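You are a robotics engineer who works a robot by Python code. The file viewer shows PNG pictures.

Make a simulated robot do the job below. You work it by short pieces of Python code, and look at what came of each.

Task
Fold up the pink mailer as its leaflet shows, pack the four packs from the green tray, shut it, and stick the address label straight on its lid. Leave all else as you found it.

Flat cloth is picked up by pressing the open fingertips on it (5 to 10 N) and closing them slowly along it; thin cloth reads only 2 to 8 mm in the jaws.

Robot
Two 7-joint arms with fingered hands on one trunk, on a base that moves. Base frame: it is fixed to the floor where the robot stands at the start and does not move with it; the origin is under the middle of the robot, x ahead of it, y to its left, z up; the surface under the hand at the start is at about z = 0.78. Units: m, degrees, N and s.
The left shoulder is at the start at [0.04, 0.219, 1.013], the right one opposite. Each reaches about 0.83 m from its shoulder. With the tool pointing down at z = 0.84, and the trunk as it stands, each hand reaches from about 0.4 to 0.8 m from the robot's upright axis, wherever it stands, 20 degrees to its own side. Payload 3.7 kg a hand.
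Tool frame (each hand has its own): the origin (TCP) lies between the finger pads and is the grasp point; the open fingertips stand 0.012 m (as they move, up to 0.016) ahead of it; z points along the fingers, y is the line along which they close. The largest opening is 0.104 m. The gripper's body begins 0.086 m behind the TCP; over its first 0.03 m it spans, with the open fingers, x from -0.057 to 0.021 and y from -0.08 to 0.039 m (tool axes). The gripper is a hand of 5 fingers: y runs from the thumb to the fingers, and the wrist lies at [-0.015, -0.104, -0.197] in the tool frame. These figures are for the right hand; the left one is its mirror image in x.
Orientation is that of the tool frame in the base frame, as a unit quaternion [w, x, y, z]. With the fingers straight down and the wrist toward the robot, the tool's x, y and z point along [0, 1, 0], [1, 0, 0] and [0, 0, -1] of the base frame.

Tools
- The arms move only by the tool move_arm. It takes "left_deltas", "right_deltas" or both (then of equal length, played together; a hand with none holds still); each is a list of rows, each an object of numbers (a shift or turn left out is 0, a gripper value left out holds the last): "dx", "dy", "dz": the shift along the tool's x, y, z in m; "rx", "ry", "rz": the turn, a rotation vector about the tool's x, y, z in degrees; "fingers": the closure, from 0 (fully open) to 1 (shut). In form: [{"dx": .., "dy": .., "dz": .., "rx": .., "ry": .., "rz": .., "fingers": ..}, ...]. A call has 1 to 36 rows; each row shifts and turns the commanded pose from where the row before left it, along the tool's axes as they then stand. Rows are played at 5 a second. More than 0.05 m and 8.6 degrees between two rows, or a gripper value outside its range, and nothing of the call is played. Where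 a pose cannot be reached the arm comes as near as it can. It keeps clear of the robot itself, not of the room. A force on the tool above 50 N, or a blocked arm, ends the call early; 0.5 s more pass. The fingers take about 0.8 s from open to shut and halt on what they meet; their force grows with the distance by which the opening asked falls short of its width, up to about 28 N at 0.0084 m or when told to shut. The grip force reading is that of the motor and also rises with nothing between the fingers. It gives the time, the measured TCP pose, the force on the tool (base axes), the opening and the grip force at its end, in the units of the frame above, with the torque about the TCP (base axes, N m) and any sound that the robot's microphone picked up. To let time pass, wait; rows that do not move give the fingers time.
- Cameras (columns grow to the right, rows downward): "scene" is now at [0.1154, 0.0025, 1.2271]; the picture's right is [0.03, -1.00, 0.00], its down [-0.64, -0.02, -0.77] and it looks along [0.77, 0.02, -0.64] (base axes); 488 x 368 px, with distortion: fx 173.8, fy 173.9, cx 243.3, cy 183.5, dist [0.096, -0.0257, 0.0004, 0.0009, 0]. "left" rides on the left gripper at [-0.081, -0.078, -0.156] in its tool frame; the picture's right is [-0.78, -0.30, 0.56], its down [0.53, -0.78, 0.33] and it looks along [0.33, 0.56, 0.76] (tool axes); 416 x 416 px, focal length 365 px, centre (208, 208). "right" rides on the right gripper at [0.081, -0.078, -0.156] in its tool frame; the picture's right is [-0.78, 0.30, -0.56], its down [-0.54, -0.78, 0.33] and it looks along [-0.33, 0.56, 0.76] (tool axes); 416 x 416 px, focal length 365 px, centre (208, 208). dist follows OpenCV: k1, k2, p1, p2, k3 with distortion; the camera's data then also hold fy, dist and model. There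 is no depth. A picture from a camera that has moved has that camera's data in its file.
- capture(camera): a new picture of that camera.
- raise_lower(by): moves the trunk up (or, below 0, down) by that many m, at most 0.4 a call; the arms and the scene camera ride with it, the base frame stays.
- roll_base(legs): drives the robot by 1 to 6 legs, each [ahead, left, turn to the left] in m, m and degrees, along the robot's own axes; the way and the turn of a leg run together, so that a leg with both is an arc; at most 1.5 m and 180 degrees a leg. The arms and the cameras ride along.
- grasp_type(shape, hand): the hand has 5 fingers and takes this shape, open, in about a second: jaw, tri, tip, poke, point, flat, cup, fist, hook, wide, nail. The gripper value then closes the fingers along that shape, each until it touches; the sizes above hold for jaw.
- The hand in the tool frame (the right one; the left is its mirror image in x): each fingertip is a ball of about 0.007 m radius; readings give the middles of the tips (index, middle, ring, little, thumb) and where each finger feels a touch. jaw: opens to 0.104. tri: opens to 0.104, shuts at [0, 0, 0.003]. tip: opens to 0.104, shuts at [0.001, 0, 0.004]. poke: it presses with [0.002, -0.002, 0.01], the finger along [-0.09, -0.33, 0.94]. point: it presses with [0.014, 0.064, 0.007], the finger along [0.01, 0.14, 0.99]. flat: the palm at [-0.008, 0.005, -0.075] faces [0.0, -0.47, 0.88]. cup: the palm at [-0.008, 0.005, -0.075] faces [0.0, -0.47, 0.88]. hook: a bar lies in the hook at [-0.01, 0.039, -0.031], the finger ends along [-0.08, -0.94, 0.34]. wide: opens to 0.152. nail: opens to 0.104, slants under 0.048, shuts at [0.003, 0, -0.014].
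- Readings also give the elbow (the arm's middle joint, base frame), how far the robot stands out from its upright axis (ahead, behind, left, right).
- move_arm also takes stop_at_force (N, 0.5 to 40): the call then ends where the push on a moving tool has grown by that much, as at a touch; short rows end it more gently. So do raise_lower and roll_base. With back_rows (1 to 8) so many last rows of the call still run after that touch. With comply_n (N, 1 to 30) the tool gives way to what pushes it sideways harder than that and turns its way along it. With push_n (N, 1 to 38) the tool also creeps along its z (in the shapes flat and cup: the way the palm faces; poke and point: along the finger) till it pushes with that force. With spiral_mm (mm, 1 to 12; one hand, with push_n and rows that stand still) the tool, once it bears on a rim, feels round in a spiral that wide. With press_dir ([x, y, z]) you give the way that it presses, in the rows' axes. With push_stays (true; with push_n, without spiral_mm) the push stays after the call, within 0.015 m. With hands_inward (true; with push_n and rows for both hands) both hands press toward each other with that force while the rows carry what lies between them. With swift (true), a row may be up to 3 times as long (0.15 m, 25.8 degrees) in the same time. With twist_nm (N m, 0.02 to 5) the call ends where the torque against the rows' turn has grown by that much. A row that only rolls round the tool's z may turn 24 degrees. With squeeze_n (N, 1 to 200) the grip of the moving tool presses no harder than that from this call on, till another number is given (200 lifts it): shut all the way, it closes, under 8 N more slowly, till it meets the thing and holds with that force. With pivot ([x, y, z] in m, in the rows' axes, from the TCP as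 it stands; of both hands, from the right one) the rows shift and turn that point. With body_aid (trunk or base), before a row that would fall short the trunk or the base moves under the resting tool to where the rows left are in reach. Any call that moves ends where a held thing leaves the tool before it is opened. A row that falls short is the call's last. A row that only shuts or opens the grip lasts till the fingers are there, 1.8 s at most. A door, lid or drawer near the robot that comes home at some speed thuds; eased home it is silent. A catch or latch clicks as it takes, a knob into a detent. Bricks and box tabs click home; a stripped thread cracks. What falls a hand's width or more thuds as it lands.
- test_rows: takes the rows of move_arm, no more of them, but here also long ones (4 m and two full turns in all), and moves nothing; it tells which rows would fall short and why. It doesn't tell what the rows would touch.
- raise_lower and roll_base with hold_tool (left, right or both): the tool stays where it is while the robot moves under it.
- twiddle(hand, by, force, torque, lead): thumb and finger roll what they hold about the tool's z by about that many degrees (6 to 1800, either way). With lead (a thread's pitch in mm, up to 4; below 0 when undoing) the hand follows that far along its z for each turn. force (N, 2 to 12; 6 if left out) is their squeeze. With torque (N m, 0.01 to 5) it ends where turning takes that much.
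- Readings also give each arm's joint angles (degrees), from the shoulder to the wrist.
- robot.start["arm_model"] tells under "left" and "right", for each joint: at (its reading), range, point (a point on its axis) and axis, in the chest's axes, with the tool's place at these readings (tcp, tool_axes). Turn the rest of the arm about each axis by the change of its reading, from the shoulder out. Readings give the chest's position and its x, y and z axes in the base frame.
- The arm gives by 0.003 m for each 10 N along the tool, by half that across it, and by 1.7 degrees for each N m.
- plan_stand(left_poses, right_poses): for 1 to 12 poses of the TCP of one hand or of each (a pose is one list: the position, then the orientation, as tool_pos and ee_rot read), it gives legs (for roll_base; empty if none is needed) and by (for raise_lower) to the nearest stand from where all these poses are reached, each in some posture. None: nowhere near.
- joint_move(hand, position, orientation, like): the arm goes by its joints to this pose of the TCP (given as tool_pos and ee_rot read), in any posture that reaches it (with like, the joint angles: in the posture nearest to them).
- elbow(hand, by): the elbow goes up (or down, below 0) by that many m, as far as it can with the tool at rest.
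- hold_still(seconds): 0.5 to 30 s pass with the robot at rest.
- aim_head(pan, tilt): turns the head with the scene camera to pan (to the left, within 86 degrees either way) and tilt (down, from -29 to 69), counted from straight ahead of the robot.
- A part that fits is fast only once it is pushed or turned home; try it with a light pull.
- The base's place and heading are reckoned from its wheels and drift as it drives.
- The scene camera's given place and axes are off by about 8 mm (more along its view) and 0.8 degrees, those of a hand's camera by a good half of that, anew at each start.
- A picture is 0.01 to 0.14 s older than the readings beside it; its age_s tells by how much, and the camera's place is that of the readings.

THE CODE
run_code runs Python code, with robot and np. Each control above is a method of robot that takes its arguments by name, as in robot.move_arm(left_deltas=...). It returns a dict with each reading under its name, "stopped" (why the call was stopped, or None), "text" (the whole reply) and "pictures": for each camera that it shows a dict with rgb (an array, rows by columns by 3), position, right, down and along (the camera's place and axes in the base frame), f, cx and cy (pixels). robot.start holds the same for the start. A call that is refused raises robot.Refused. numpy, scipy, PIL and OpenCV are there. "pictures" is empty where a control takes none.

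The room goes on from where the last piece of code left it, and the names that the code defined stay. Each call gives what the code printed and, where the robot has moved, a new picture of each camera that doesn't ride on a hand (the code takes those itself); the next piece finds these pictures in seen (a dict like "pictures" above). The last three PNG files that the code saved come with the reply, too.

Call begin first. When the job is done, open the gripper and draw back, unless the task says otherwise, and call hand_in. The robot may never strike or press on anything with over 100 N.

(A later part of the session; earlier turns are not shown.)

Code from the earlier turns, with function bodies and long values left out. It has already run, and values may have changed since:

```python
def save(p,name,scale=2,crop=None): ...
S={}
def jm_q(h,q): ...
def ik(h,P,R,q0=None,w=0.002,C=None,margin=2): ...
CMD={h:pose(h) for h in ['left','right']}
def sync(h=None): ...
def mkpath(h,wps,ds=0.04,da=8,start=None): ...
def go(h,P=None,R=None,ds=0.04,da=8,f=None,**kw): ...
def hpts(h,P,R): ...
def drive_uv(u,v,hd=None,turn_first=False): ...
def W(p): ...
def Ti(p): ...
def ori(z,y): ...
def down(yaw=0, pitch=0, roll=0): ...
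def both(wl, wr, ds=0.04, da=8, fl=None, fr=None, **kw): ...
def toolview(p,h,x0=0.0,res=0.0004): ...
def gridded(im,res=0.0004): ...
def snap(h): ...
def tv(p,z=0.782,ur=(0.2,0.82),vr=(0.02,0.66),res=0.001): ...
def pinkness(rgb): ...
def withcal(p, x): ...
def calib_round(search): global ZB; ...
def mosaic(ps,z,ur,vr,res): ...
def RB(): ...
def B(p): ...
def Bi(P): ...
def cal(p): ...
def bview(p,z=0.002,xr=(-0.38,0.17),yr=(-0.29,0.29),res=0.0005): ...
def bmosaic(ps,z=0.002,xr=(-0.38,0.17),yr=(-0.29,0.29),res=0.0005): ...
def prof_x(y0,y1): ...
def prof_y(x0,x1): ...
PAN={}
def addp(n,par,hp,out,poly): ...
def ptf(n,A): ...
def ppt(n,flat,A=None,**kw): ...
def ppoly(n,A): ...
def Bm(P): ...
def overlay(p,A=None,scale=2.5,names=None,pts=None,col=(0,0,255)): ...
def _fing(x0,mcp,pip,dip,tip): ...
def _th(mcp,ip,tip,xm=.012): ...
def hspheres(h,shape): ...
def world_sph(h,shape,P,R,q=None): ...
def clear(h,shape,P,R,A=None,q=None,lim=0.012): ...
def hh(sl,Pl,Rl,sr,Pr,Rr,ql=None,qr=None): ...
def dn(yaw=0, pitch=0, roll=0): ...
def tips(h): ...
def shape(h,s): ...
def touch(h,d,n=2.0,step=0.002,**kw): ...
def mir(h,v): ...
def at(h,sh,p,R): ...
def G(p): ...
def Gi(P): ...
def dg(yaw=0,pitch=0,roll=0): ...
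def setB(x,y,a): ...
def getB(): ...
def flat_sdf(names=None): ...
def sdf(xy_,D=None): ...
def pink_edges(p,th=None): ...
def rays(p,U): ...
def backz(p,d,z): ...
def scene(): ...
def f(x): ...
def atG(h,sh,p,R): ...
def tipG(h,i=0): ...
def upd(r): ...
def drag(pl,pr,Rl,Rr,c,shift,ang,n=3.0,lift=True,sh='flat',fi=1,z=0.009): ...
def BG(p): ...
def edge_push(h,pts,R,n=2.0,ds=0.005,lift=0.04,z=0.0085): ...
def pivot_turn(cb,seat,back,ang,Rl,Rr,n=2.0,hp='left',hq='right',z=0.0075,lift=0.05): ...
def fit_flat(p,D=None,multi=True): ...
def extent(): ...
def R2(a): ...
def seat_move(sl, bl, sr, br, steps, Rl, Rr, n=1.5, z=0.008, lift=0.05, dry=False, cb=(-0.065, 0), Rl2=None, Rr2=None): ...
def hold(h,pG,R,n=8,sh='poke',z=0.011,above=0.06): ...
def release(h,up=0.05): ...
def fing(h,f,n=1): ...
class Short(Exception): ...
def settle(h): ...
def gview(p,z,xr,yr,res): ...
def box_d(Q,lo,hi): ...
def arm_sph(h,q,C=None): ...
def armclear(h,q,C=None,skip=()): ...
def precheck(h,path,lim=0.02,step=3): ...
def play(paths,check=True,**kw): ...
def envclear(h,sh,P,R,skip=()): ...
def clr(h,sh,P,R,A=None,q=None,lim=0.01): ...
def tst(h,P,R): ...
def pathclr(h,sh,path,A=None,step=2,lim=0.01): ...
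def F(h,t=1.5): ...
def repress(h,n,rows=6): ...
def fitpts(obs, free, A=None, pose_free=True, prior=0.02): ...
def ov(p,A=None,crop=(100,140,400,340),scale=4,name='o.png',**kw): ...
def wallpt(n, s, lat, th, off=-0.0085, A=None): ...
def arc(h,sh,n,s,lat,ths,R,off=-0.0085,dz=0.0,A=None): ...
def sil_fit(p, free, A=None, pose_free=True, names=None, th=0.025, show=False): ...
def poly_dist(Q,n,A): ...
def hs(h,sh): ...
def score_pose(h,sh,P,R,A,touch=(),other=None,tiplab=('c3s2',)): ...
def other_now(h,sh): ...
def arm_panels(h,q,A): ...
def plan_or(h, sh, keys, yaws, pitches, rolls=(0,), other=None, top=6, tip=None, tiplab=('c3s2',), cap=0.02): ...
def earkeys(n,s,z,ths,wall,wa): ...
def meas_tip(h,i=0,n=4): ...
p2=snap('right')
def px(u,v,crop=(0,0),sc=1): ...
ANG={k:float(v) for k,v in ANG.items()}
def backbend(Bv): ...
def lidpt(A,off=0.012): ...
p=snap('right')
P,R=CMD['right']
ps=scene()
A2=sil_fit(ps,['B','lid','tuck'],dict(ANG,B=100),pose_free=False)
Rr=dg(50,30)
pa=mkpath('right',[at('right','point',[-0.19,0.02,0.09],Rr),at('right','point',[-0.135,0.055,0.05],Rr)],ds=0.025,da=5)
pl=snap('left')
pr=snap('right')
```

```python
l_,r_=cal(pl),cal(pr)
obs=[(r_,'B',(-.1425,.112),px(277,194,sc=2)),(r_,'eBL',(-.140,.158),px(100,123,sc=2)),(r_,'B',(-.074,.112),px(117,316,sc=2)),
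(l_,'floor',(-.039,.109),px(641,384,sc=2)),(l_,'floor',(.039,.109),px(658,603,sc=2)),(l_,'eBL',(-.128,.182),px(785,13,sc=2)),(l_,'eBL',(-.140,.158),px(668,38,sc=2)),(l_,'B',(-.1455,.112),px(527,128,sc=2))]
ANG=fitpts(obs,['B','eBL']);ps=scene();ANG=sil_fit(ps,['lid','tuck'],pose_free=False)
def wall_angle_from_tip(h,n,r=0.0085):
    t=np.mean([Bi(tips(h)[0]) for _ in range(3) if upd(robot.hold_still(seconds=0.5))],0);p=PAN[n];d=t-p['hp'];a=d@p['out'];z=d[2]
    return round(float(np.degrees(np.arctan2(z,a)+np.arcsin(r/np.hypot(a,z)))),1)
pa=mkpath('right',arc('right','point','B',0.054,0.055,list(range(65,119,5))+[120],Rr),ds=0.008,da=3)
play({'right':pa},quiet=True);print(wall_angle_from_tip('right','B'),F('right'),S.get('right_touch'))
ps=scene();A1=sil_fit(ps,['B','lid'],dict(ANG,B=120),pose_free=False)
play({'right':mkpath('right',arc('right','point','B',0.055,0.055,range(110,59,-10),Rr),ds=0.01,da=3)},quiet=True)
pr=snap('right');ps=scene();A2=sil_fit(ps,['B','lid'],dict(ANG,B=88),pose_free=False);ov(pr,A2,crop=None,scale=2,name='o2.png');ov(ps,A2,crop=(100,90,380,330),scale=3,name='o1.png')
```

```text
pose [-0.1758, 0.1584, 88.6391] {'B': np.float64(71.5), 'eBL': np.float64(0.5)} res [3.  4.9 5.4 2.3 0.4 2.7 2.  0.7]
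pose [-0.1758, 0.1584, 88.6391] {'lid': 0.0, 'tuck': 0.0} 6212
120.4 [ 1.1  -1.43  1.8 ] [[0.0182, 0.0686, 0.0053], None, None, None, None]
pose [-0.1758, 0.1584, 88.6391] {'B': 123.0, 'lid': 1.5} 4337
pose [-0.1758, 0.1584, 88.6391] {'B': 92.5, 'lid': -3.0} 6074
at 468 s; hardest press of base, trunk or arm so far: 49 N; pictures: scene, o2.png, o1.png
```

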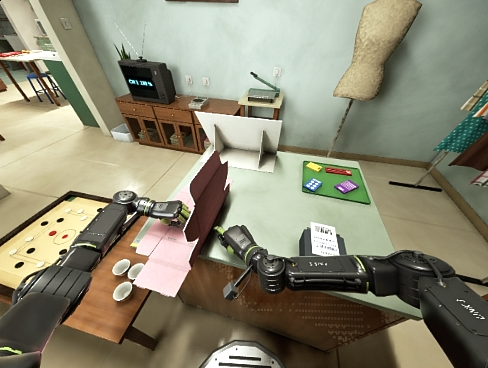

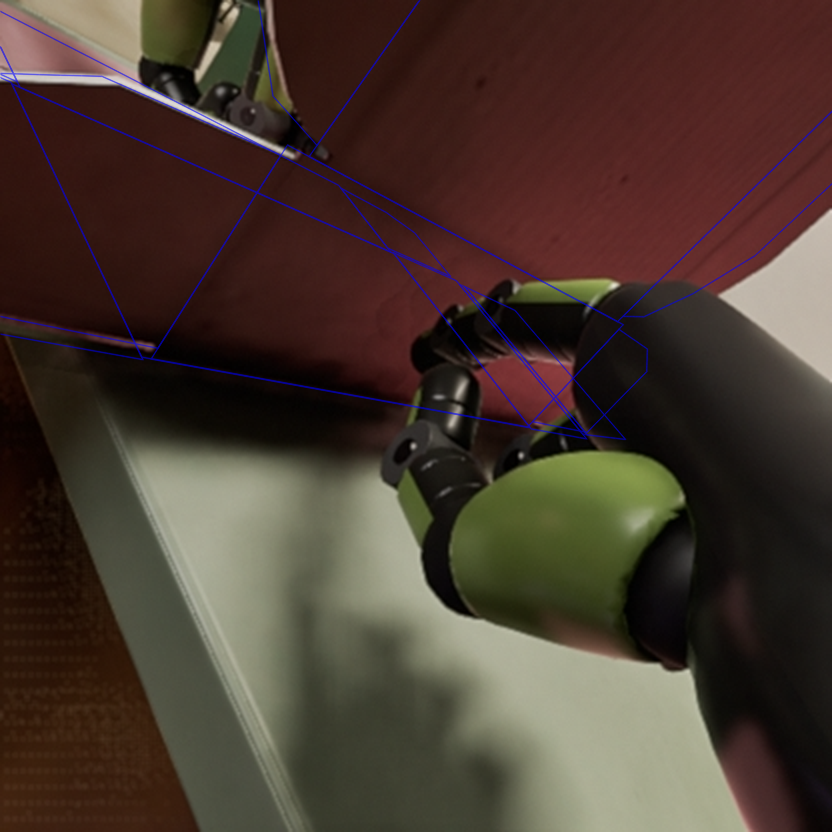

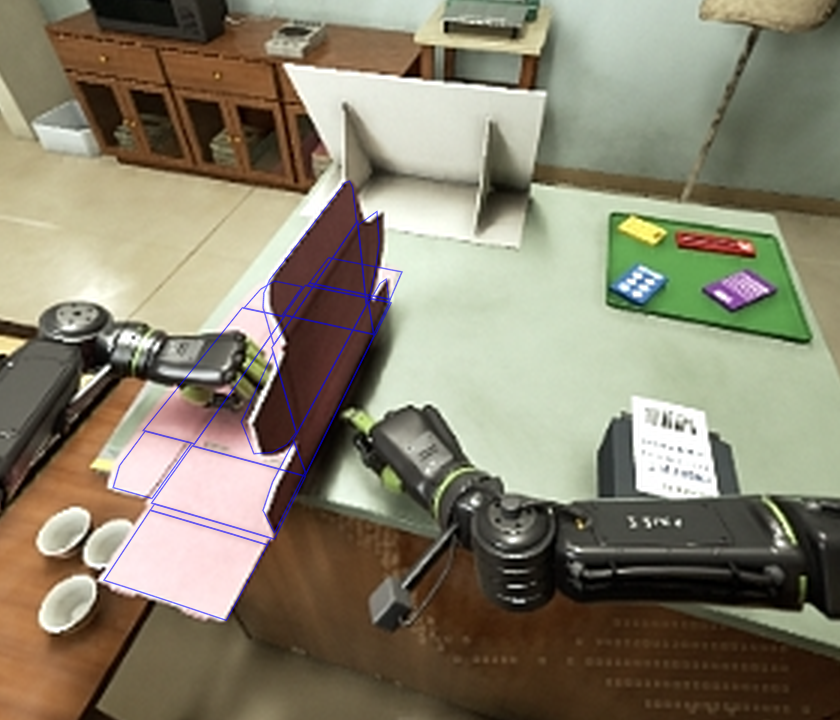

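```python
b=getB();setB(b[0],0.162,b[2]);ANG={k:float(v) for k,v in ANG.items()};ANG.update(B=89,lid=0,tuck=0,eBL=0)
def earkeys(n,s,zf,ths,wall,wa=None):
    ks=[]
    for th in ths:
        A=dict(ANG,**{n:th});sg=1 if wall=='F' else -1
        ks.append((wallpt(n,s,sg*(0.074+zf(th)),th,A=A),A,(n,)))
    return ks
zf=lambda t:0.018+0.02*min(t,120)/120
oth=other_now('left','poke')
plan_or('right','point',earkeys('eBL',0.055,zf,[0,25,50],'B'),range(20,71,10),range(10,51,10),(-20,0,20),oth,top=4);print()
plan_or('right','point',earkeys('eBL',0.055,zf,[60,90,120],'B'),range(0,51,10),range(10,51,10),(-20,0,20),oth,top=6)
```

```text
(30, 40, 20) clear 9 sL c0s1 2 arm (0.083, 'table') 0.122 iL [29.0, -2.0, -100.0, 90.0, -49.0, -77.0, 111.0]
(40, 40, 20) clear 8 eBL c3s1 2 arm (0.062, 'disp') 0.136 iL [32.0, 5.0, -100.0, 95.0, -48.0, -65.0, 110.0]
(70, 50, -20) clear 8 sL c4s1 2 arm (0.027, 'disp') 0.170 sL [52.0, 13.0, -114.0, 92.0, -66.0, -44.0, 104.0]
(70, 40, 0) clear 8 eBL c3s1 2 arm (0.035, 'disp') 0.172 wL [44.0, 17.0, -99.0, 98.0, -43.0, -30.0, 92.0]

(10, 40, 0) clear 7 eBL c3s1 2 arm (0.075, 'table') 0.064 iL [31.0, -20.0, -95.0, 68.0, -43.0, -94.0, 95.0]
(20, 40, 0) clear 4 eBL c1s0 2 arm (0.069, 'table') 0.074 iL [36.0, -12.0, -99.0, 79.0, -40.0, -88.0, 94.0]
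(20, 40, 20) clear 1 iL c0s1 0 arm (0.055, 'table') 0.072 iL [33.0, -9.0, -97.0, 80.0, -44.0, -81.0, 113.0]
(10, 40, 20) clear 1 iL c0s1 0 arm (0.064, 'table') 0.059 iL [32.0, -18.0, -97.0, 70.0, -44.0, -90.0, 117.0]
(10, 30, 20) clear 1 wL c0s0 2 arm (0.072, 'table') 0.087 iL [32.0, -14.0, -91.0, 80.0, -35.0, -88.0, 108.0]
(30, 50, 0) clear -1 eBL c0s0 2 arm (0.047, 'table') 0.074 iL [38.0, -6.0, -104.0, 79.0, -50.0, -79.0, 103.0]
at 468 s; hardest press of base, trunk or arm so far: 49 N; pictures: none, as the robot has not moved
```

```python
def Rear(t): return dg(np.interp(t,[0,60,120],[36,26,16]),40,np.interp(t,[0,60,120],[18,8,0]))
ths=list(range(0,56,5));ks=earkeys('eBL',0.055,zf,ths,'B')
pa=mkpath('right',[at('right','point',[-0.125,0.12,0.04],dg(42,35,10)),at('right','point',[-0.10,0.167,0.021],Rear(0))],ds=0.015,da=4);print(pathclr('right','point',pa));play({'right':pa},quiet=True)
play({'right':mkpath('right',[at('right','point',k[0],Rear(t)) for k,t in zip(ks,ths)],ds=0.008)},stop_at_force=3.5,quiet=True);print(S['stopped'],Bi(tips('right')[0]).round(4),F('right'),S.get('right_touch'))
p1=snap('left');ov(p1,ks[-1][1],crop=None,scale=2,name='o1.png')
```

```text
{'table': (27, 'c0s1', 4)}
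None [-0.0306  0.1485  0.03  ] [-0.6  -0.41 -0.4 ] [[0.0106, 0.0688, 0.0046], None, None, None, None]
at 476 s; hardest press of base, trunk or arm so far: 49 N; pictures: scene, o1.png
```

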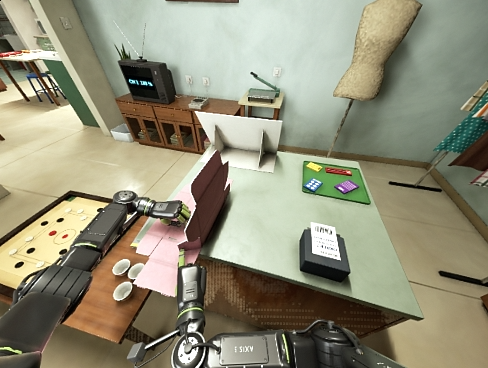

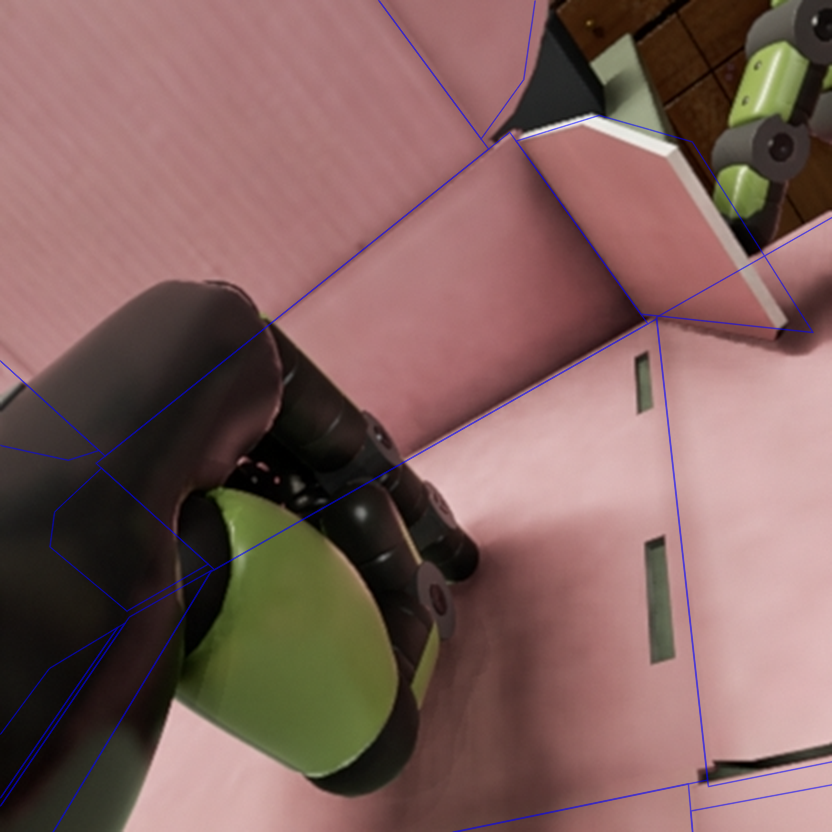

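```python
ths=list(range(60,111,5));ks=earkeys('eBL',0.053,zf,ths,'B')
play({'right':mkpath('right',[at('right','point',k[0],Rear(t)) for k,t in zip(ks,ths)],ds=0.008)},stop_at_force=3.5,quiet=True);print(S['stopped'],Bi(tips('right')[0]).round(4),F('right'),S.get('right_touch'))
p1=snap('left');ov(p1,dict(ANG,eBL=116),crop=None,scale=1.6,name='o1.png')
ths=[100,90,75,60];ks=earkeys('eBL',0.053,lambda t:0.038,ths,'B')
play({'right':mkpath('right',[at('right','point',k[0],Rear(t)) for k,t in zip(ks,ths)],ds=0.01)},quiet=True)
p2=snap('left');ov(p2,dict(ANG,eBL=83),crop=None,scale=1.6,name='o2.png')
```

```text
Traceback (most recent call last):
  File "code75", line 3, in <module>
    play({'right':mkpath('right',[at('right','point',k[0],Rear(t)) for k,t in zip(ks,ths)],ds=0.008)},stop_at_force=3.5,quiet=True);print(S['stopped'],Bi(tips('right')[0]).round(4),F('right'),S.get('right_touch'))
    ~~~~^^^^^^^^^^^^^^^^^^^^^^^^^^^^^^^^^^^^^^^^^^^^^^^^^^^^^^^^^^^^^^^^^^^^^^^^^^^^^^^^^^^^^^^^^^^^^^^^^^^^^^^^^^^^^^^^^^^^^^^^^^^
  File "code49", line 26, in play
    if not t.startswith('every row'): raise Short(h+' '+t[:400])
                                      ^^^^^^^^^^^^^^^^^^^^^^^^^^
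Short: right right hand would fall short: row 10, 11 (row 10: the arm would meet the robot's body; short by 0.004 m and 1.0 degrees; the last pose is in reach with the trunk moved by -0.15 m; with body_aid the robot looks for a place from which the rows are in reach)
right fingertips at the last pose, as now bent (base frame): [[0.465, 0.358, 0.82], [0.375, 0.335, 0.819], [0.369, 0.32, 0.82], [0.366, 0.308, 0.
at 476 s; hardest press of base, trunk or arm so far: 49 N; pictures: scene
```

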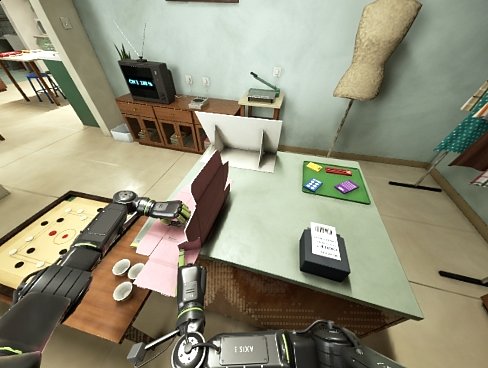

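```python
def Rear(t): return dg(np.interp(t,[0,60,120],[36,26,23]),40,np.interp(t,[0,60,120],[18,8,0]))
ths=list(range(60,111,5));ks=earkeys('eBL',0.055,zf,ths,'B')
play({'right':mkpath('right',[at('right','point',k[0],Rear(t)) for k,t in zip(ks,ths)],ds=0.008)},stop_at_force=3.5,quiet=True);print(S['stopped'],Bi(tips('right')[0]).round(4),F('right'),S.get('right_touch'))
p1=snap('left');ov(p1,dict(ANG,eBL=116),crop=None,scale=1.6,name='o1.png')
ths=[100,90,75,60];ks=earkeys('eBL',0.055,lambda t:0.038,ths,'B')
play({'right':mkpath('right',[at('right','point',k[0],Rear(t)) for k,t in zip(ks,ths)],ds=0.01)},quiet=True)
p2=snap('left');ov(p2,dict(ANG,eBL=83),crop=None,scale=1.6,name='o2.png')
```

```text
None [-0.018   0.1017  0.0412] [-0.19  0.89  0.  ] [[0.0117, 0.0709, 0.0052], None, None, None, None]
at 483 s; hardest press of base, trunk or arm so far: 49 N; pictures: scene, o1.png, o2.png
```

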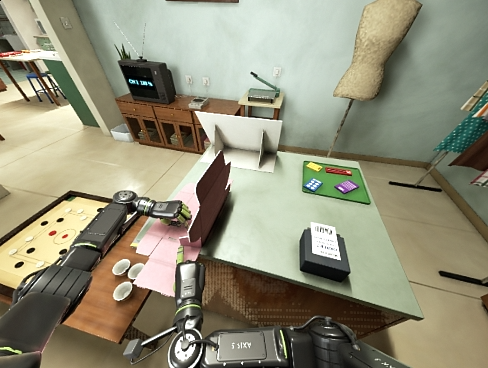

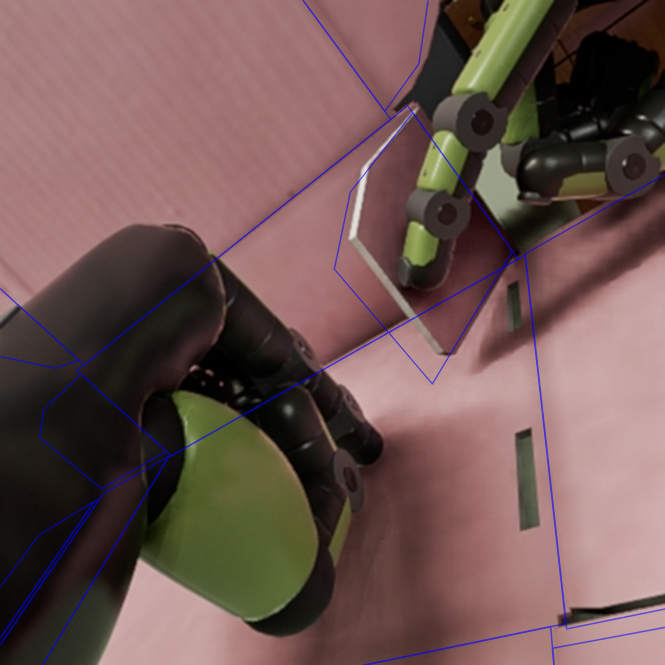

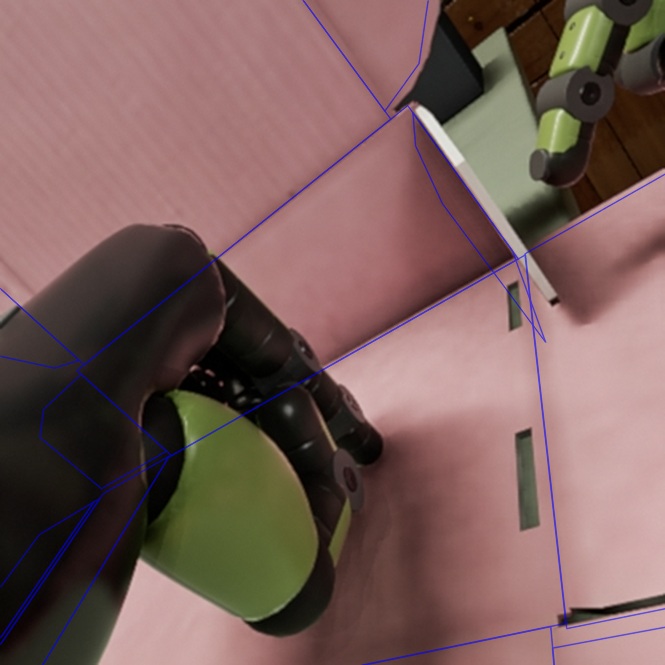

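```python
l_=cal(p2);obs=[(l_,'eBL',(-.078,.182),px(556,302,sc=1.6)),(l_,'eBL',(-.128,.182),px(460,164,sc=1.6)),(l_,'floor',(-.039,.109),px(514,306,sc=1.6)),(l_,'floor',(.039,.109),px(527,480,sc=1.6)),(l_,'B',(-.1455,.112),px(413,103,sc=1.6))]
ANG=fitpts(obs,['B','eBL'],dict(ANG,eBL=80));ANG={k:float(v) for k,v in ANG.items()}
pa=mkpath('right',[at('right','point',[-0.05,0.2,0.045],dg(35,38)),at('right','point',[-0.14,0.19,0.05],dg(42,34)),atG('right','point',[-0.22,-0.12,0.14],dg(40,15)),atG('right','point',[-0.12,-0.25,0.22],dg(35,10))],ds=0.025,da=5)
print(pathclr('right','point',pa));play({'right':pa},quiet=True)
release('left',0.04)
ps=scene();ANG=sil_fit(ps,['B']);ov(ps,crop=(100,90,380,330),scale=3)
```

```text
pose [-0.1762, 0.1604, 88.6941] {'B': np.float64(84.9), 'eBL': np.float64(77.0)} res [5.7 1.9 0.6 0.7 2.1]
{}
pose [-0.1779, 0.1617, 88.6941] {'B': 86.0} 4439
at 491 s; hardest press of base, trunk or arm so far: 49 N; pictures: scene, o.png
```

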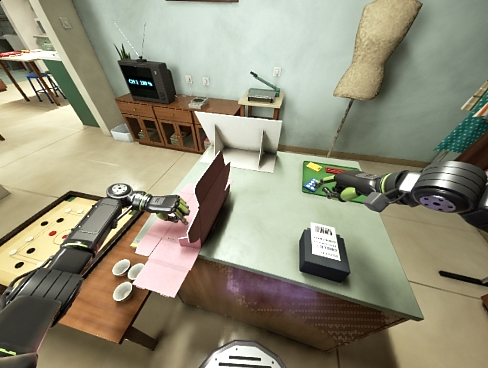

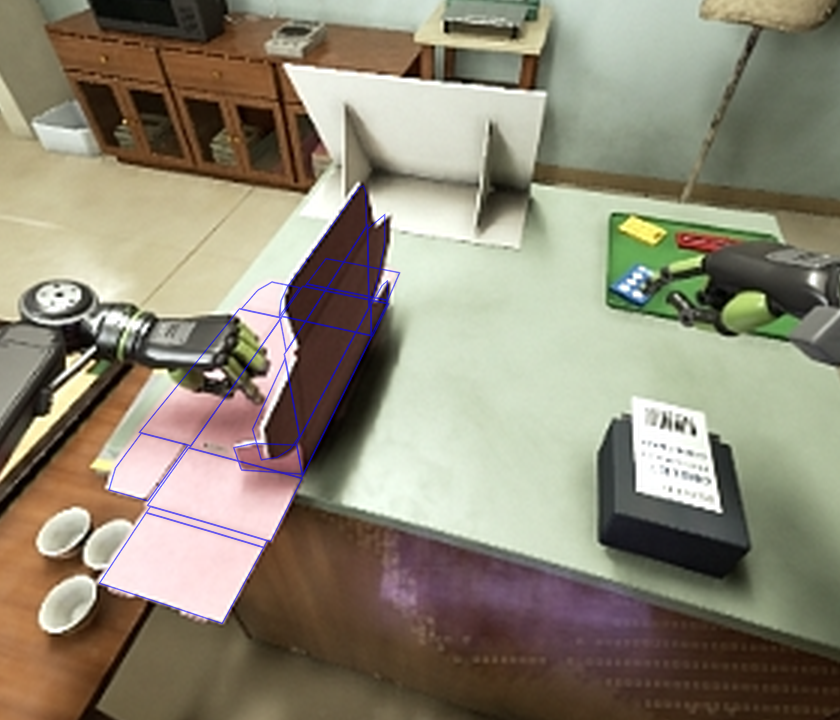

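```python
ANG={k:float(v) for k,v in ANG.items()}
def zedge(p): return float(np.interp(p[0],[-0.345,-0.325],[0.003,0.008]))
Rl=dg(-65,15);c=BG([-0.02,-0.10]);s0=BG([0.0785,0.203]);s1=BG([0.098,0.207])
arcp=[c+R2(a)@(s0-c) for a in np.arange(0,46,1.5)];print(np.array(arcp)[::6].round(3))
pa=mkpath('left',[atG('left','poke',[-0.27,0.22,0.06],dg(-70,20)),atG('left','poke',[*s1,0.05],Rl),atG('left','poke',[*s1,0.003],Rl)],ds=0.02,da=5);print(pathclr('left','poke',pa));play({'left':pa},quiet=True)
play({'left':mkpath('left',[atG('left','poke',[*p,zedge(p)],Rl) for p in arcp],ds=0.009)},quiet=True);print(tipG('left'),S['left_ft_force'],S.get('left_touch'))
b=getB();o=c+R2(45)@(b[:2]-c);setB(*o,b[2]+45);print(getB())
ps=scene();ANG=sil_fit(ps,[]);ANG=sil_fit(ps,[]);ov(ps,crop=(100,90,380,330),scale=3)
```

```text
[[-0.379  0.245]
 [-0.392  0.196]
 [-0.397  0.147]
 [-0.394  0.097]
 [-0.384  0.048]
 [-0.366  0.001]]
{}
[-0.3695  0.0028 -0.0075] [0.7, 0.1, 1.4] None
[-1.64527500e-01  8.48058123e-02  1.33694083e+02]
pose [-0.1643, 0.0731, 129.9441] {} 6072
pose [-0.1643, 0.0731, 129.9441] {} 6026
at 501 s; hardest press of base, trunk or arm so far: 49 N; pictures: scene, o.png
```

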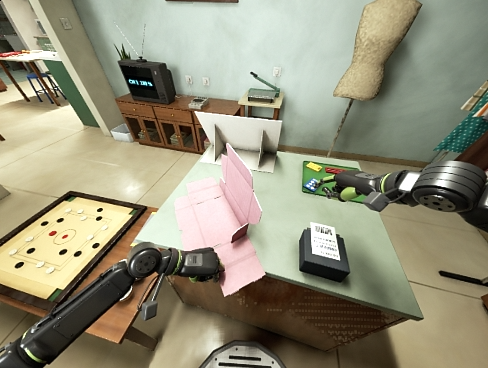

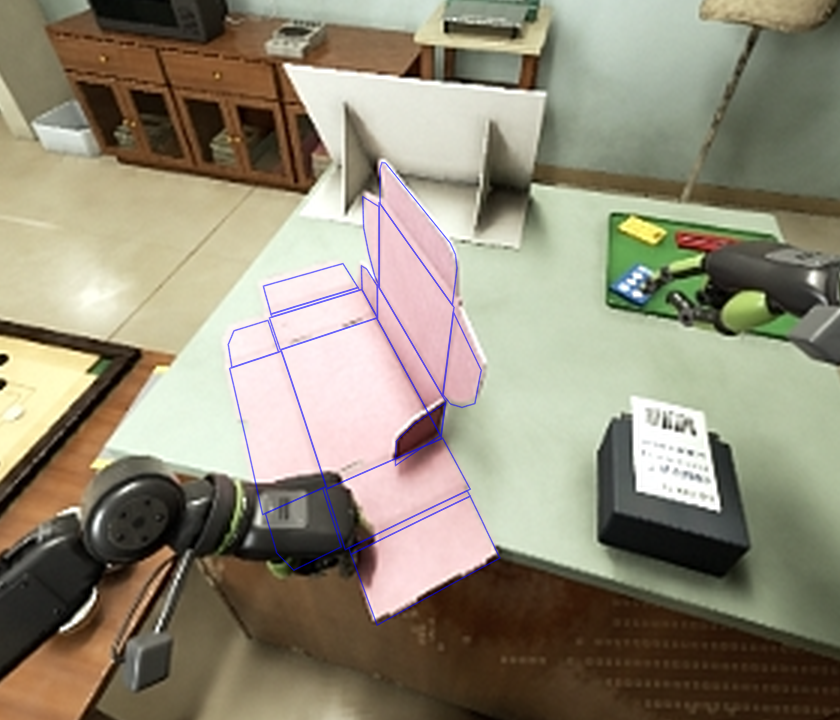

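```python
_play1=play
def free(h): return not S.get(h+'_touch') and np.linalg.norm(S[h+'_ft_force'])<2.5
def play(paths,**kw):
    r=_play1(paths,**kw)
    for h in paths:
        if free(h): sync(h)
    return r
def release(h,up=0.05):
    sync(h);go(h,CMD[h][0]+[0,0,up],None,ds=0.02,quiet=True,tol=0.02);sync(h)
sync()
b0=getB().copy();piv=BG([0.0785,0.2]);print(piv,tipG('left'))
def bpose(a): o=piv+R2(a)@(b0[:2]-piv);setB(*o,b0[2]+a)
for yw,pt,rl in [(90,15,0),(100,15,0),(100,10,-15),(100,10,15),(110,15,0)]:
    out=[]
    for a in (0,14,28):
        bpose(a);P,R=at('right','point',[-0.0845,0.0,0.022],dg(yw,pt,rl));q,e1_,_=ik('right',P,R,w=0.02);c_=score_pose('right','point',P,R,ANG,('B',))
        out.append((round(c_[0]*1000),c_[1],str(c_[2]),round(e1_,3),armclear('right',q)[0]))
    print(yw,pt,rl,out)
setB(*b0)
```

```text
[-0.3680119   0.00483158] [-0.3695  0.0028 -0.0075]
90 15 0 [(1, 'B', 'c3s1', np.float64(0.0), 0.045), (1, 'B', 'c3s1', np.float64(0.0), 0.056), (2, 'B', 'c3s1', np.float64(0.0), 0.066)]
100 15 0 [(1, 'B', 'c3s1', np.float64(0.0), 0.055), (1, 'B', 'c3s1', np.float64(0.0), 0.078), (1, 'B', 'c3s1', np.float64(0.001), 0.078)]
100 10 -15 [(-3, 'B', 'c3s1', np.float64(0.0), 0.057), (-3, 'B', 'c3s0', np.float64(0.0), 0.071), (-7, 'B', 'c3s0', np.float64(0.0), 0.076)]
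100 10 15 [(2, 'B', 'c3s1', np.float64(0.009), 0.079), (3, 'B', 'c3s1', np.float64(0.016), 0.082), (4, 'B', 'c3s1', np.float64(0.019), 0.083)]
110 15 0 [(1, 'B', 'c3s1', np.float64(0.008), 0.056), (1, 'B', 'c3s1', np.float64(0.014), 0.084), (1, 'B', 'c3s1', np.float64(0.017), 0.085)]
at 501 s; hardest press of base, trunk or arm so far: 49 N; pictures: none, as the robot has not moved
```

```python
Rr=dg(95,18);wp=[]
for a in np.arange(0,27.1,3): bpose(a);wp.append(at('right','point',[-0.0845,0.0,0.022],Rr))
setB(*b0)
go('left',*atG('left','poke',[*piv,0.001],Rl),quiet=True)
pa=mkpath('right',[atG('right','point',[-0.06,-0.12,0.12],dg(80,15)),at('right','point',[-0.125,0.01,0.04],Rr),at('right','point',[-0.10,0.0,0.022],Rr)],ds=0.025,da=6);print(pathclr('right','point',pa));play({'right':pa},quiet=True)
play({'right':mkpath('right',wp,ds=0.008)},quiet=True);print(S['right_ft_force'],S.get('right_touch'),S.get('left_touch'))
bpose(27);print(getB())
play({'right':mkpath('right',[at('right','point',[-0.12,0.03,0.03],Rr),atG('right','point',[-0.06,-0.15,0.14],dg(70,15))],ds=0.025,da=6)},quiet=True)
ps=scene();ANG=sil_fit(ps,[]);ANG=sil_fit(ps,['B']);ov(ps,crop=(100,90,380,330),scale=3)
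```

```text
{'table': (17, 'c3s2', 15)}
[0.3, 0.6, 0.4] [[0.0184, 0.0686, 0.0054], None, None, None, None] None
[ -0.21745637   0.1581133  156.94408269]
pose [-0.2225, 0.1516, 156.9441] {} 11103
pose [-0.2225, 0.1516, 156.9441] {'B': 86.0} 11103
at 513 s; hardest press of base, trunk or arm so far: 49 N; pictures: scene, o.png
```

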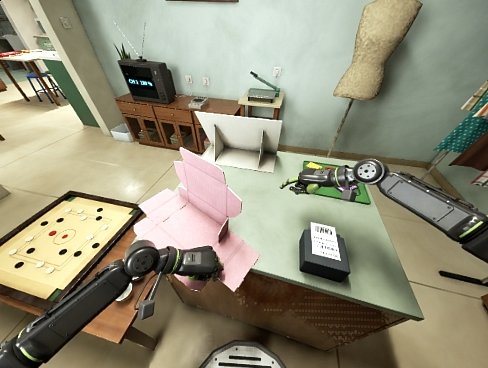

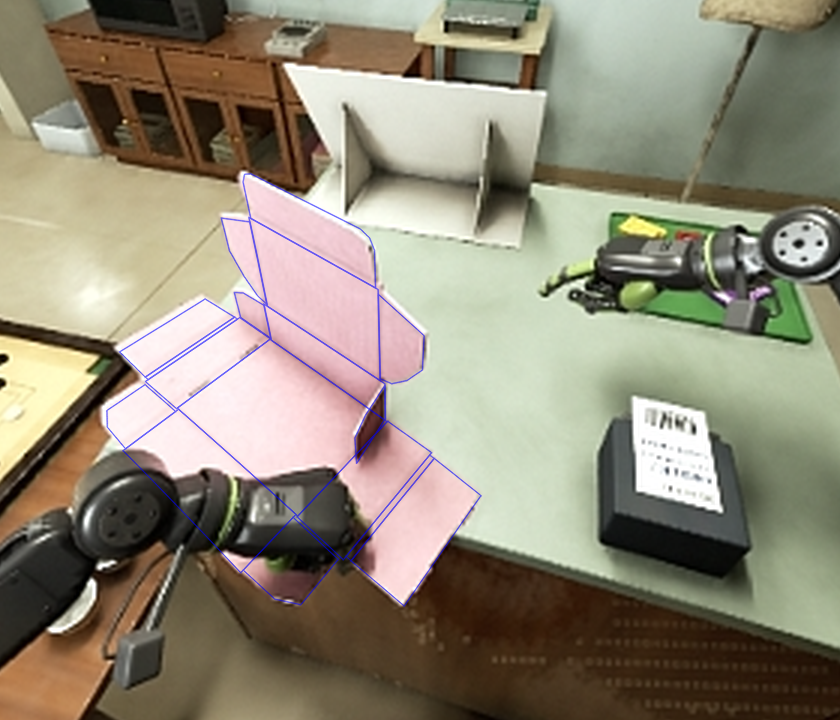

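```python
ANG={k:float(v) for k,v in ANG.items()}
for hp in ([-0.012,0.03],[-0.005,0.03]):
    ks=[([*hp,0.0105],dict(ANG,F=a),('floor',)) for a in (0,90,126)]
    print(hp);plan_or('right','poke',ks,range(20,81,10),range(0,31,10),(-20,-10,0,10,20),None,top=4)
```

```text
[-0.012, 0.03]
(70, 20, -10) clear 14 F c4s0 2 arm (0.039, 'disp') 0.029 wL [38.0, 0.0, -62.0, 83.0, 20.0, -44.0, 4.0]
(70, 10, -10) clear 14 F c4s0 2 arm (0.043, 'disp') 0.030 wL [50.0, -1.0, -73.0, 78.0, 26.0, -52.0, 14.0]
(70, 0, -10) clear 14 F c4s0 2 arm (0.08, 'disp') 0.033 wL [60.0, -6.0, -82.0, 71.0, 38.0, -57.0, 19.0]
(70, 30, -10) clear 13 eBL c4s0 0 arm (0.075, 'table') 0.034 wL [75.0, 4.0, -118.0, 84.0, 160.0, 30.0, -80.0]
[-0.005, 0.03]
(70, 30, 0) clear 13 wL wrist 0 arm (0.032, 'disp') 0.023 wL [30.0, 1.0, -54.0, 82.0, 33.0, -32.0, -9.0]
(70, 0, 0) clear 10 wL wrist 0 arm (0.087, 'disp') 0.010 wL [62.0, -4.0, -82.0, 68.0, 51.0, -52.0, 15.0]
(60, 0, 0) clear 10 F c4s0 2 arm (0.076, 'disp') 0.026 wL [59.0, -5.0, -79.0, 70.0, 40.0, -58.0, 29.0]
(70, 20, 0) clear 8 wL wrist 0 arm (0.033, 'disp') 0.010 wL [40.0, 2.0, -63.0, 80.0, 32.0, -41.0, 5.0]
at 513 s; hardest press of base, trunk or arm so far: 49 N; pictures: none, as the robot has not moved
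```

```python
pa=mkpath('left',[(CMD['left'][0]+[0,0,0.05],None),atG('left','poke',[-0.40,0.22,0.06],dg(-55,25))],ds=0.025,da=5);print(pathclr('left','poke',pa));play({'left':pa},quiet=True)
shape('left','point');shape('right','poke')
RH=dg(68,5,-8)
pa=mkpath('right',[atG('right','poke',[-0.24,-0.08,0.14],dg(55,5)),at('right','poke',[0.02,0.1,0.11],RH),at('right','poke',[-0.012,0.03,0.06],RH)],ds=0.025,da=5);print(pathclr('right','poke',pa));play({'right':pa},quiet=True)
hold('right',BG([-0.012,0.03]),RH,n=14,above=0.05)
def Rf(t): return dg(-42,np.interp(t,[0,40,90,125],[58,52,40,32]))
for t in [-20,0,30,60,90,122]:
    A=dict(ANG,F=max(t,0));P,R=at('left','point',wallpt('F',0.054,0.03,t),Rf(t));q,e1_,_=ik('left',P,R,w=0.02);print(t,score_pose('left','point',P,R,A,('F',),other_now('right','poke')),round(e1_,3),armclear('left',q))
pl=snap('left');ov(pl,crop=None,scale=2,name='o1.png')
```

```text
{}
{'wL': (-2, 'c2s0', 10)}
hold right [-0.2225  0.1192  0.0114] [1.3, -3.2, 14.8] None
-20 (np.float64(0.002149799858726806), 'F', np.str_('c3s0')) 0.0 (0.075, 'table')
0 (np.float64(-0.000538987048176889), 'F', np.str_('c3s1')) 0.0 (0.081, 'table')
30 (np.float64(-0.0049811231560068), 'F', np.str_('c3s1')) 0.0 (0.083, 'table')
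60 (np.float64(0.0016160618707502135), 'F', np.str_('c3s1')) 0.0 (0.085, 'table')
90 (np.float64(0.008291101529740582), 'F', np.str_('c3s1')) 0.0 (0.086, 'table')
122 (np.float64(0.014584882706938838), 'F', np.str_('c3s1')) 0.0 (0.082, 'table')
at 528 s; hardest press of base, trunk or arm so far: 49 N; pictures: scene, o1.png
```

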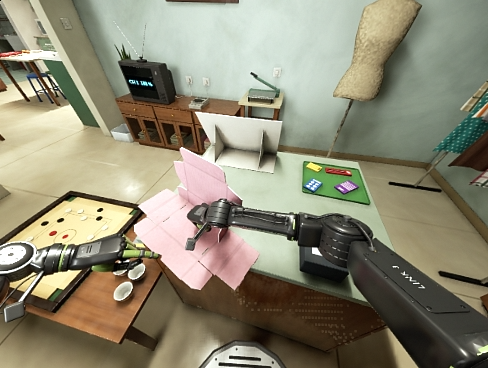

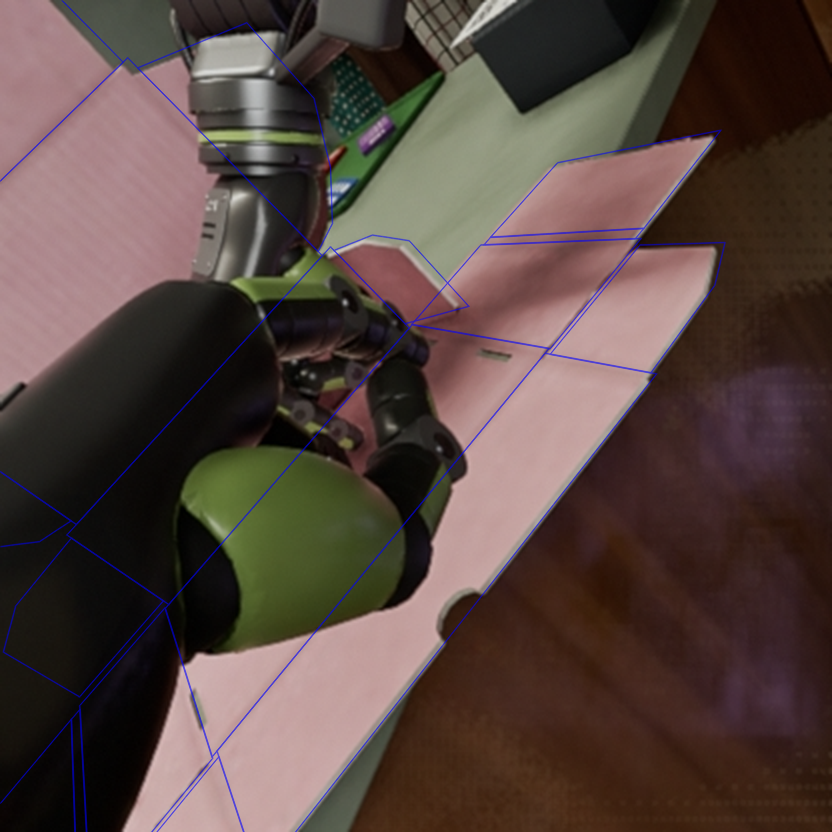

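```python
def safe(h,sh,pa,A=None,minmm=3,ignore=(),**kw):
    w=pathclr(h,sh,pa,A,step=1);bad={k:v for k,v in w.items() if v[0]<minmm and k not in ignore}
    if bad: raise Short(f'path {bad}')
    return play({h:pa},quiet=True,**kw)
safe('left','point',mkpath('left',[at('left','point',[0.175,0.02,0.03],dg(-45,45)),at('left','point',[0.175,0.03,-0.028],Rf(0)),at('left','point',[0.128,0.03,-0.028],Rf(0))],ds=0.02,da=5))
ths=list(range(-10,117,5))+[120]
play({'left':mkpath('left',[at('left','point',wallpt('F',0.054,0.03,t),Rf(t)) for t in ths],ds=0.008,da=3)},quiet=True)
print(wall_angle_from_tip('left','F'),F('left'),S.get('left_touch'),S['right_ft_force'])
pr=snap('right');ov(pr,dict(ANG,F=121),crop=None,scale=1.6,name='o1.png')
play({'left':mkpath('left',[at('left','point',wallpt('F',0.054,0.03,t),Rf(100)) for t in range(110,59,-10)],ds=0.01,da=3)},quiet=True)
pl=snap('left');ov(pl,dict(ANG,F=88),crop=None,scale=2,name='o2.png');pr=snap('right');ov(pr,dict(ANG,F=88),crop=None,scale=2,name='o3.png')
```

```text
118.0 [-2.59  1.14  2.4 ] [[-0.0092, 0.0687, 0.0053], None, None, None, None] [0.0, -4.4, 14.3]
at 544 s; hardest press of base, trunk or arm so far: 49 N; pictures: scene, o1.png, o2.png, o3.png
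```

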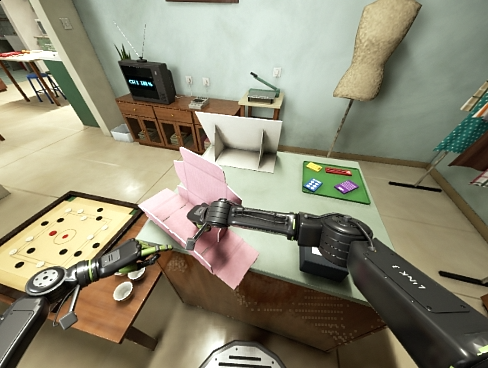

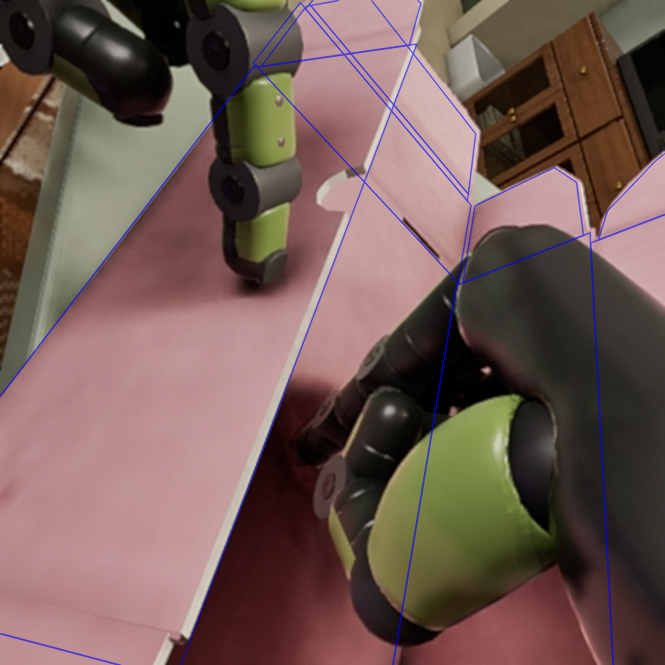

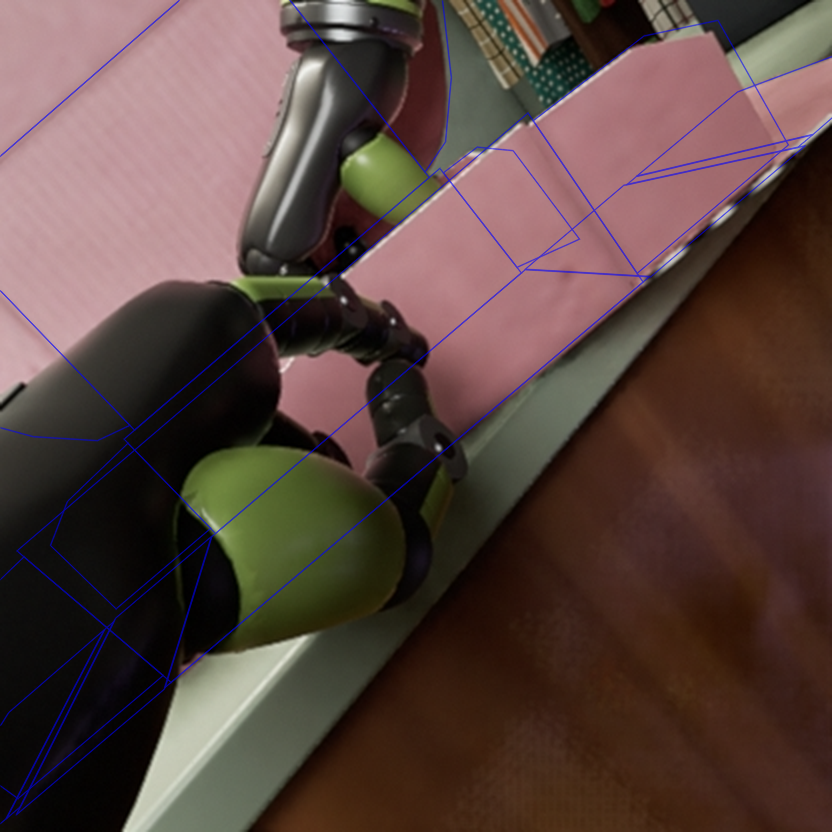

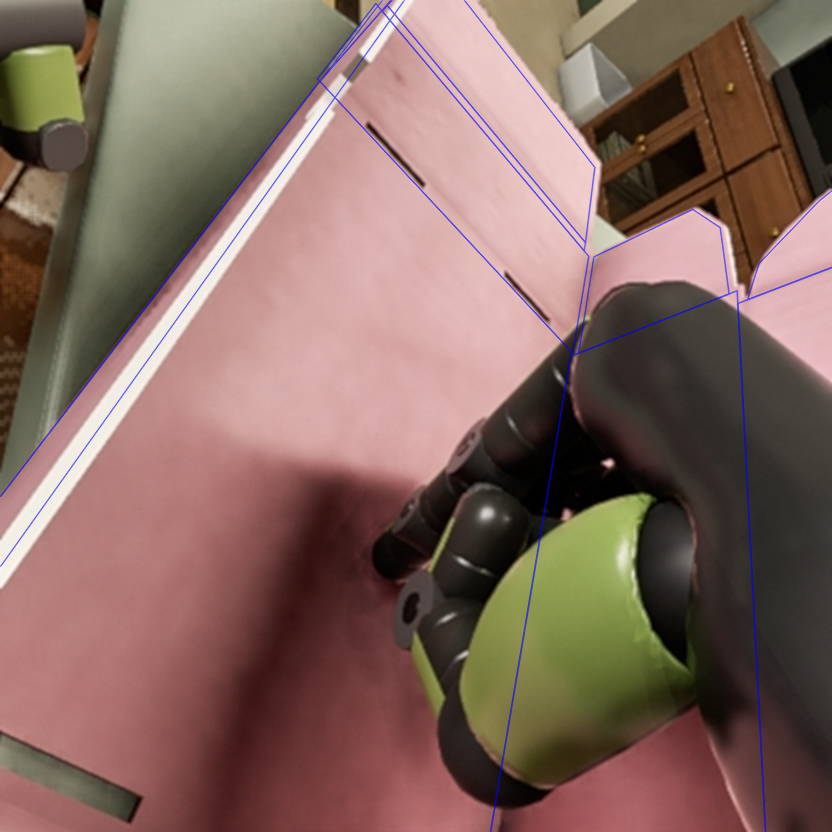

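```python
ANG['F']=88.0
r_=cal(pr);l_=cal(pl)
for hp in ([0.0,-0.05],[-0.01,-0.04]):
    ks=[([*hp,0.0105],dict(ANG),('floor',))]
    print(hp);plan_or('left','poke',ks,range(-110,-29,10),range(0,31,10),(-20,-10,0,10,20),None,top=5)
```

```text
[0.0, -0.05]
(-90, 20, 0) clear 19 floor c3s1 0 arm (0.082, 'table') 0.060 eFR [55.0, 25.0, -23.0, 27.0, 85.0, -105.0, -111.0]
(-80, 20, 0) clear 19 floor c3s1 0 arm (0.082, 'table') 0.053 eFR [45.0, 30.0, -19.0, 44.0, 90.0, -98.0, -98.0]
(-70, 20, -10) clear 19 floor c3s1 0 arm (0.077, 'table') 0.049 eFR [45.0, 30.0, -18.0, 44.0, 91.0, -95.0, -85.0]
(-60, 20, -20) clear 18 F c4s0 0 arm (0.069, 'table') 0.043 eFR [44.0, 30.0, -17.0, 43.0, 92.0, -92.0, -73.0]
(-100, 20, 10) clear 18 floor c4s1 0 arm (0.083, 'table') 0.062 eFR [56.0, 25.0, -24.0, 25.0, 85.0, -108.0, -126.0]
[-0.01, -0.04]
(-80, 20, 0) clear 19 floor c3s1 0 arm (0.082, 'table') 0.050 eFR [45.0, 29.0, -19.0, 46.0, 90.0, -96.0, -96.0]
(-70, 20, 0) clear 19 floor c3s1 0 arm (0.082, 'table') 0.047 eFR [37.0, 32.0, -16.0, 58.0, 92.0, -88.0, -86.0]
(-60, 20, -10) clear 19 floor c3s1 0 arm (0.077, 'table') 0.043 eFR [36.0, 32.0, -16.0, 58.0, 92.0, -85.0, -73.0]
(-50, 20, -10) clear 19 floor c3s1 0 arm (0.077, 'table') 0.049 eFR [29.0, 35.0, -13.0, 69.0, 91.0, -75.0, -63.0]
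(-60, 20, 0) clear 19 F c4s0 0 arm (0.082, 'table') 0.051 eFR [30.0, 34.0, -14.0, 69.0, 91.0, -78.0, -76.0]
at 544 s; hardest press of base, trunk or arm so far: 49 N; pictures: none, as the robot has not moved
```

```python
def go_safe(h,sh,wps,ds=0.025,da=5,**kw): return safe(h,sh,mkpath(h,wps,ds=ds,da=da),**kw)
release('right',0.04)
go_safe('right','poke',[at('right','poke',[0.02,0.05,0.11],RH),atG('right','poke',[-0.30,-0.06,0.12],dg(55,15))])
shape('right','point')
go_safe('left','point',[at('left','point',[0.14,-0.01,0.13],dg(-55,20))]);shape('left','poke')
LH=dg(-70,15,0)
go_safe('left','poke',[at('left','poke',[0.0,-0.05,0.12],LH),at('left','poke',[0.0,-0.05,0.06],LH)])
hold('left',BG([0.0,-0.05]),LH,n=13,above=0.05)
oth=other_now('left','poke')
plan_or('right','point',earkeys('eFL',0.055,zf,[0,25,50],'F'),range(0,71,10),range(10,61,10),(-20,0,20),oth,top=4);print()
plan_or('right','point',earkeys('eFL',0.055,zf,[60,90,115],'F'),range(20,91,10),range(10,61,10),(-20,0,20),oth,top=4)
pl=snap('left');ov(pl,crop=None,scale=2,name='o1.png')
```

```text
hold left [-0.2038  0.1978  0.011 ] [-1.3, 1.8, 13.4] None
(40, 40, -20) clear 9 eFL c3s1 2 arm (0.037, 'disp') 0.113 iL [42.0, 16.0, -112.0, 112.0, -46.0, -85.0, 77.0]
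(30, 40, -20) clear 9 eFL c3s1 2 arm (0.036, 'disp') 0.121 iL [41.0, 8.0, -114.0, 108.0, -43.0, -99.0, 78.0]
(50, 40, -20) clear 8 iL c0s1 0 arm (0.055, 'disp') 0.111 iL [43.0, 24.0, -110.0, 115.0, -48.0, -69.0, 77.0]
(70, 30, -20) clear 8 eFL c3s1 0 arm (0.065, 'disp') 0.129 iL [45.0, 34.0, -97.0, 119.0, -26.0, -42.0, 56.0]

(60, 40, 0) clear 8 eFL c3s1 0 arm (0.047, 'table') 0.071 iL [24.0, 24.0, -73.0, 105.0, -31.0, -26.0, 63.0]
(50, 40, 0) clear 7 eFL c3s1 2 arm (0.052, 'table') 0.068 iL [39.0, 22.0, -95.0, 107.0, -42.0, -52.0, 89.0]
(20, 30, 20) clear 7 eFL c3s1 0 arm (0.058, 'disp') 0.100 iL [33.0, 6.0, -94.0, 104.0, -35.0, -83.0, 104.0]
(40, 40, 0) clear 7 eFL c3s1 2 arm (0.039, 'disp') 0.068 iL [39.0, 15.0, -100.0, 105.0, -42.0, -69.0, 91.0]
at 561 s; hardest press of base, trunk or arm so far: 49 N; pictures: scene, o1.png
```

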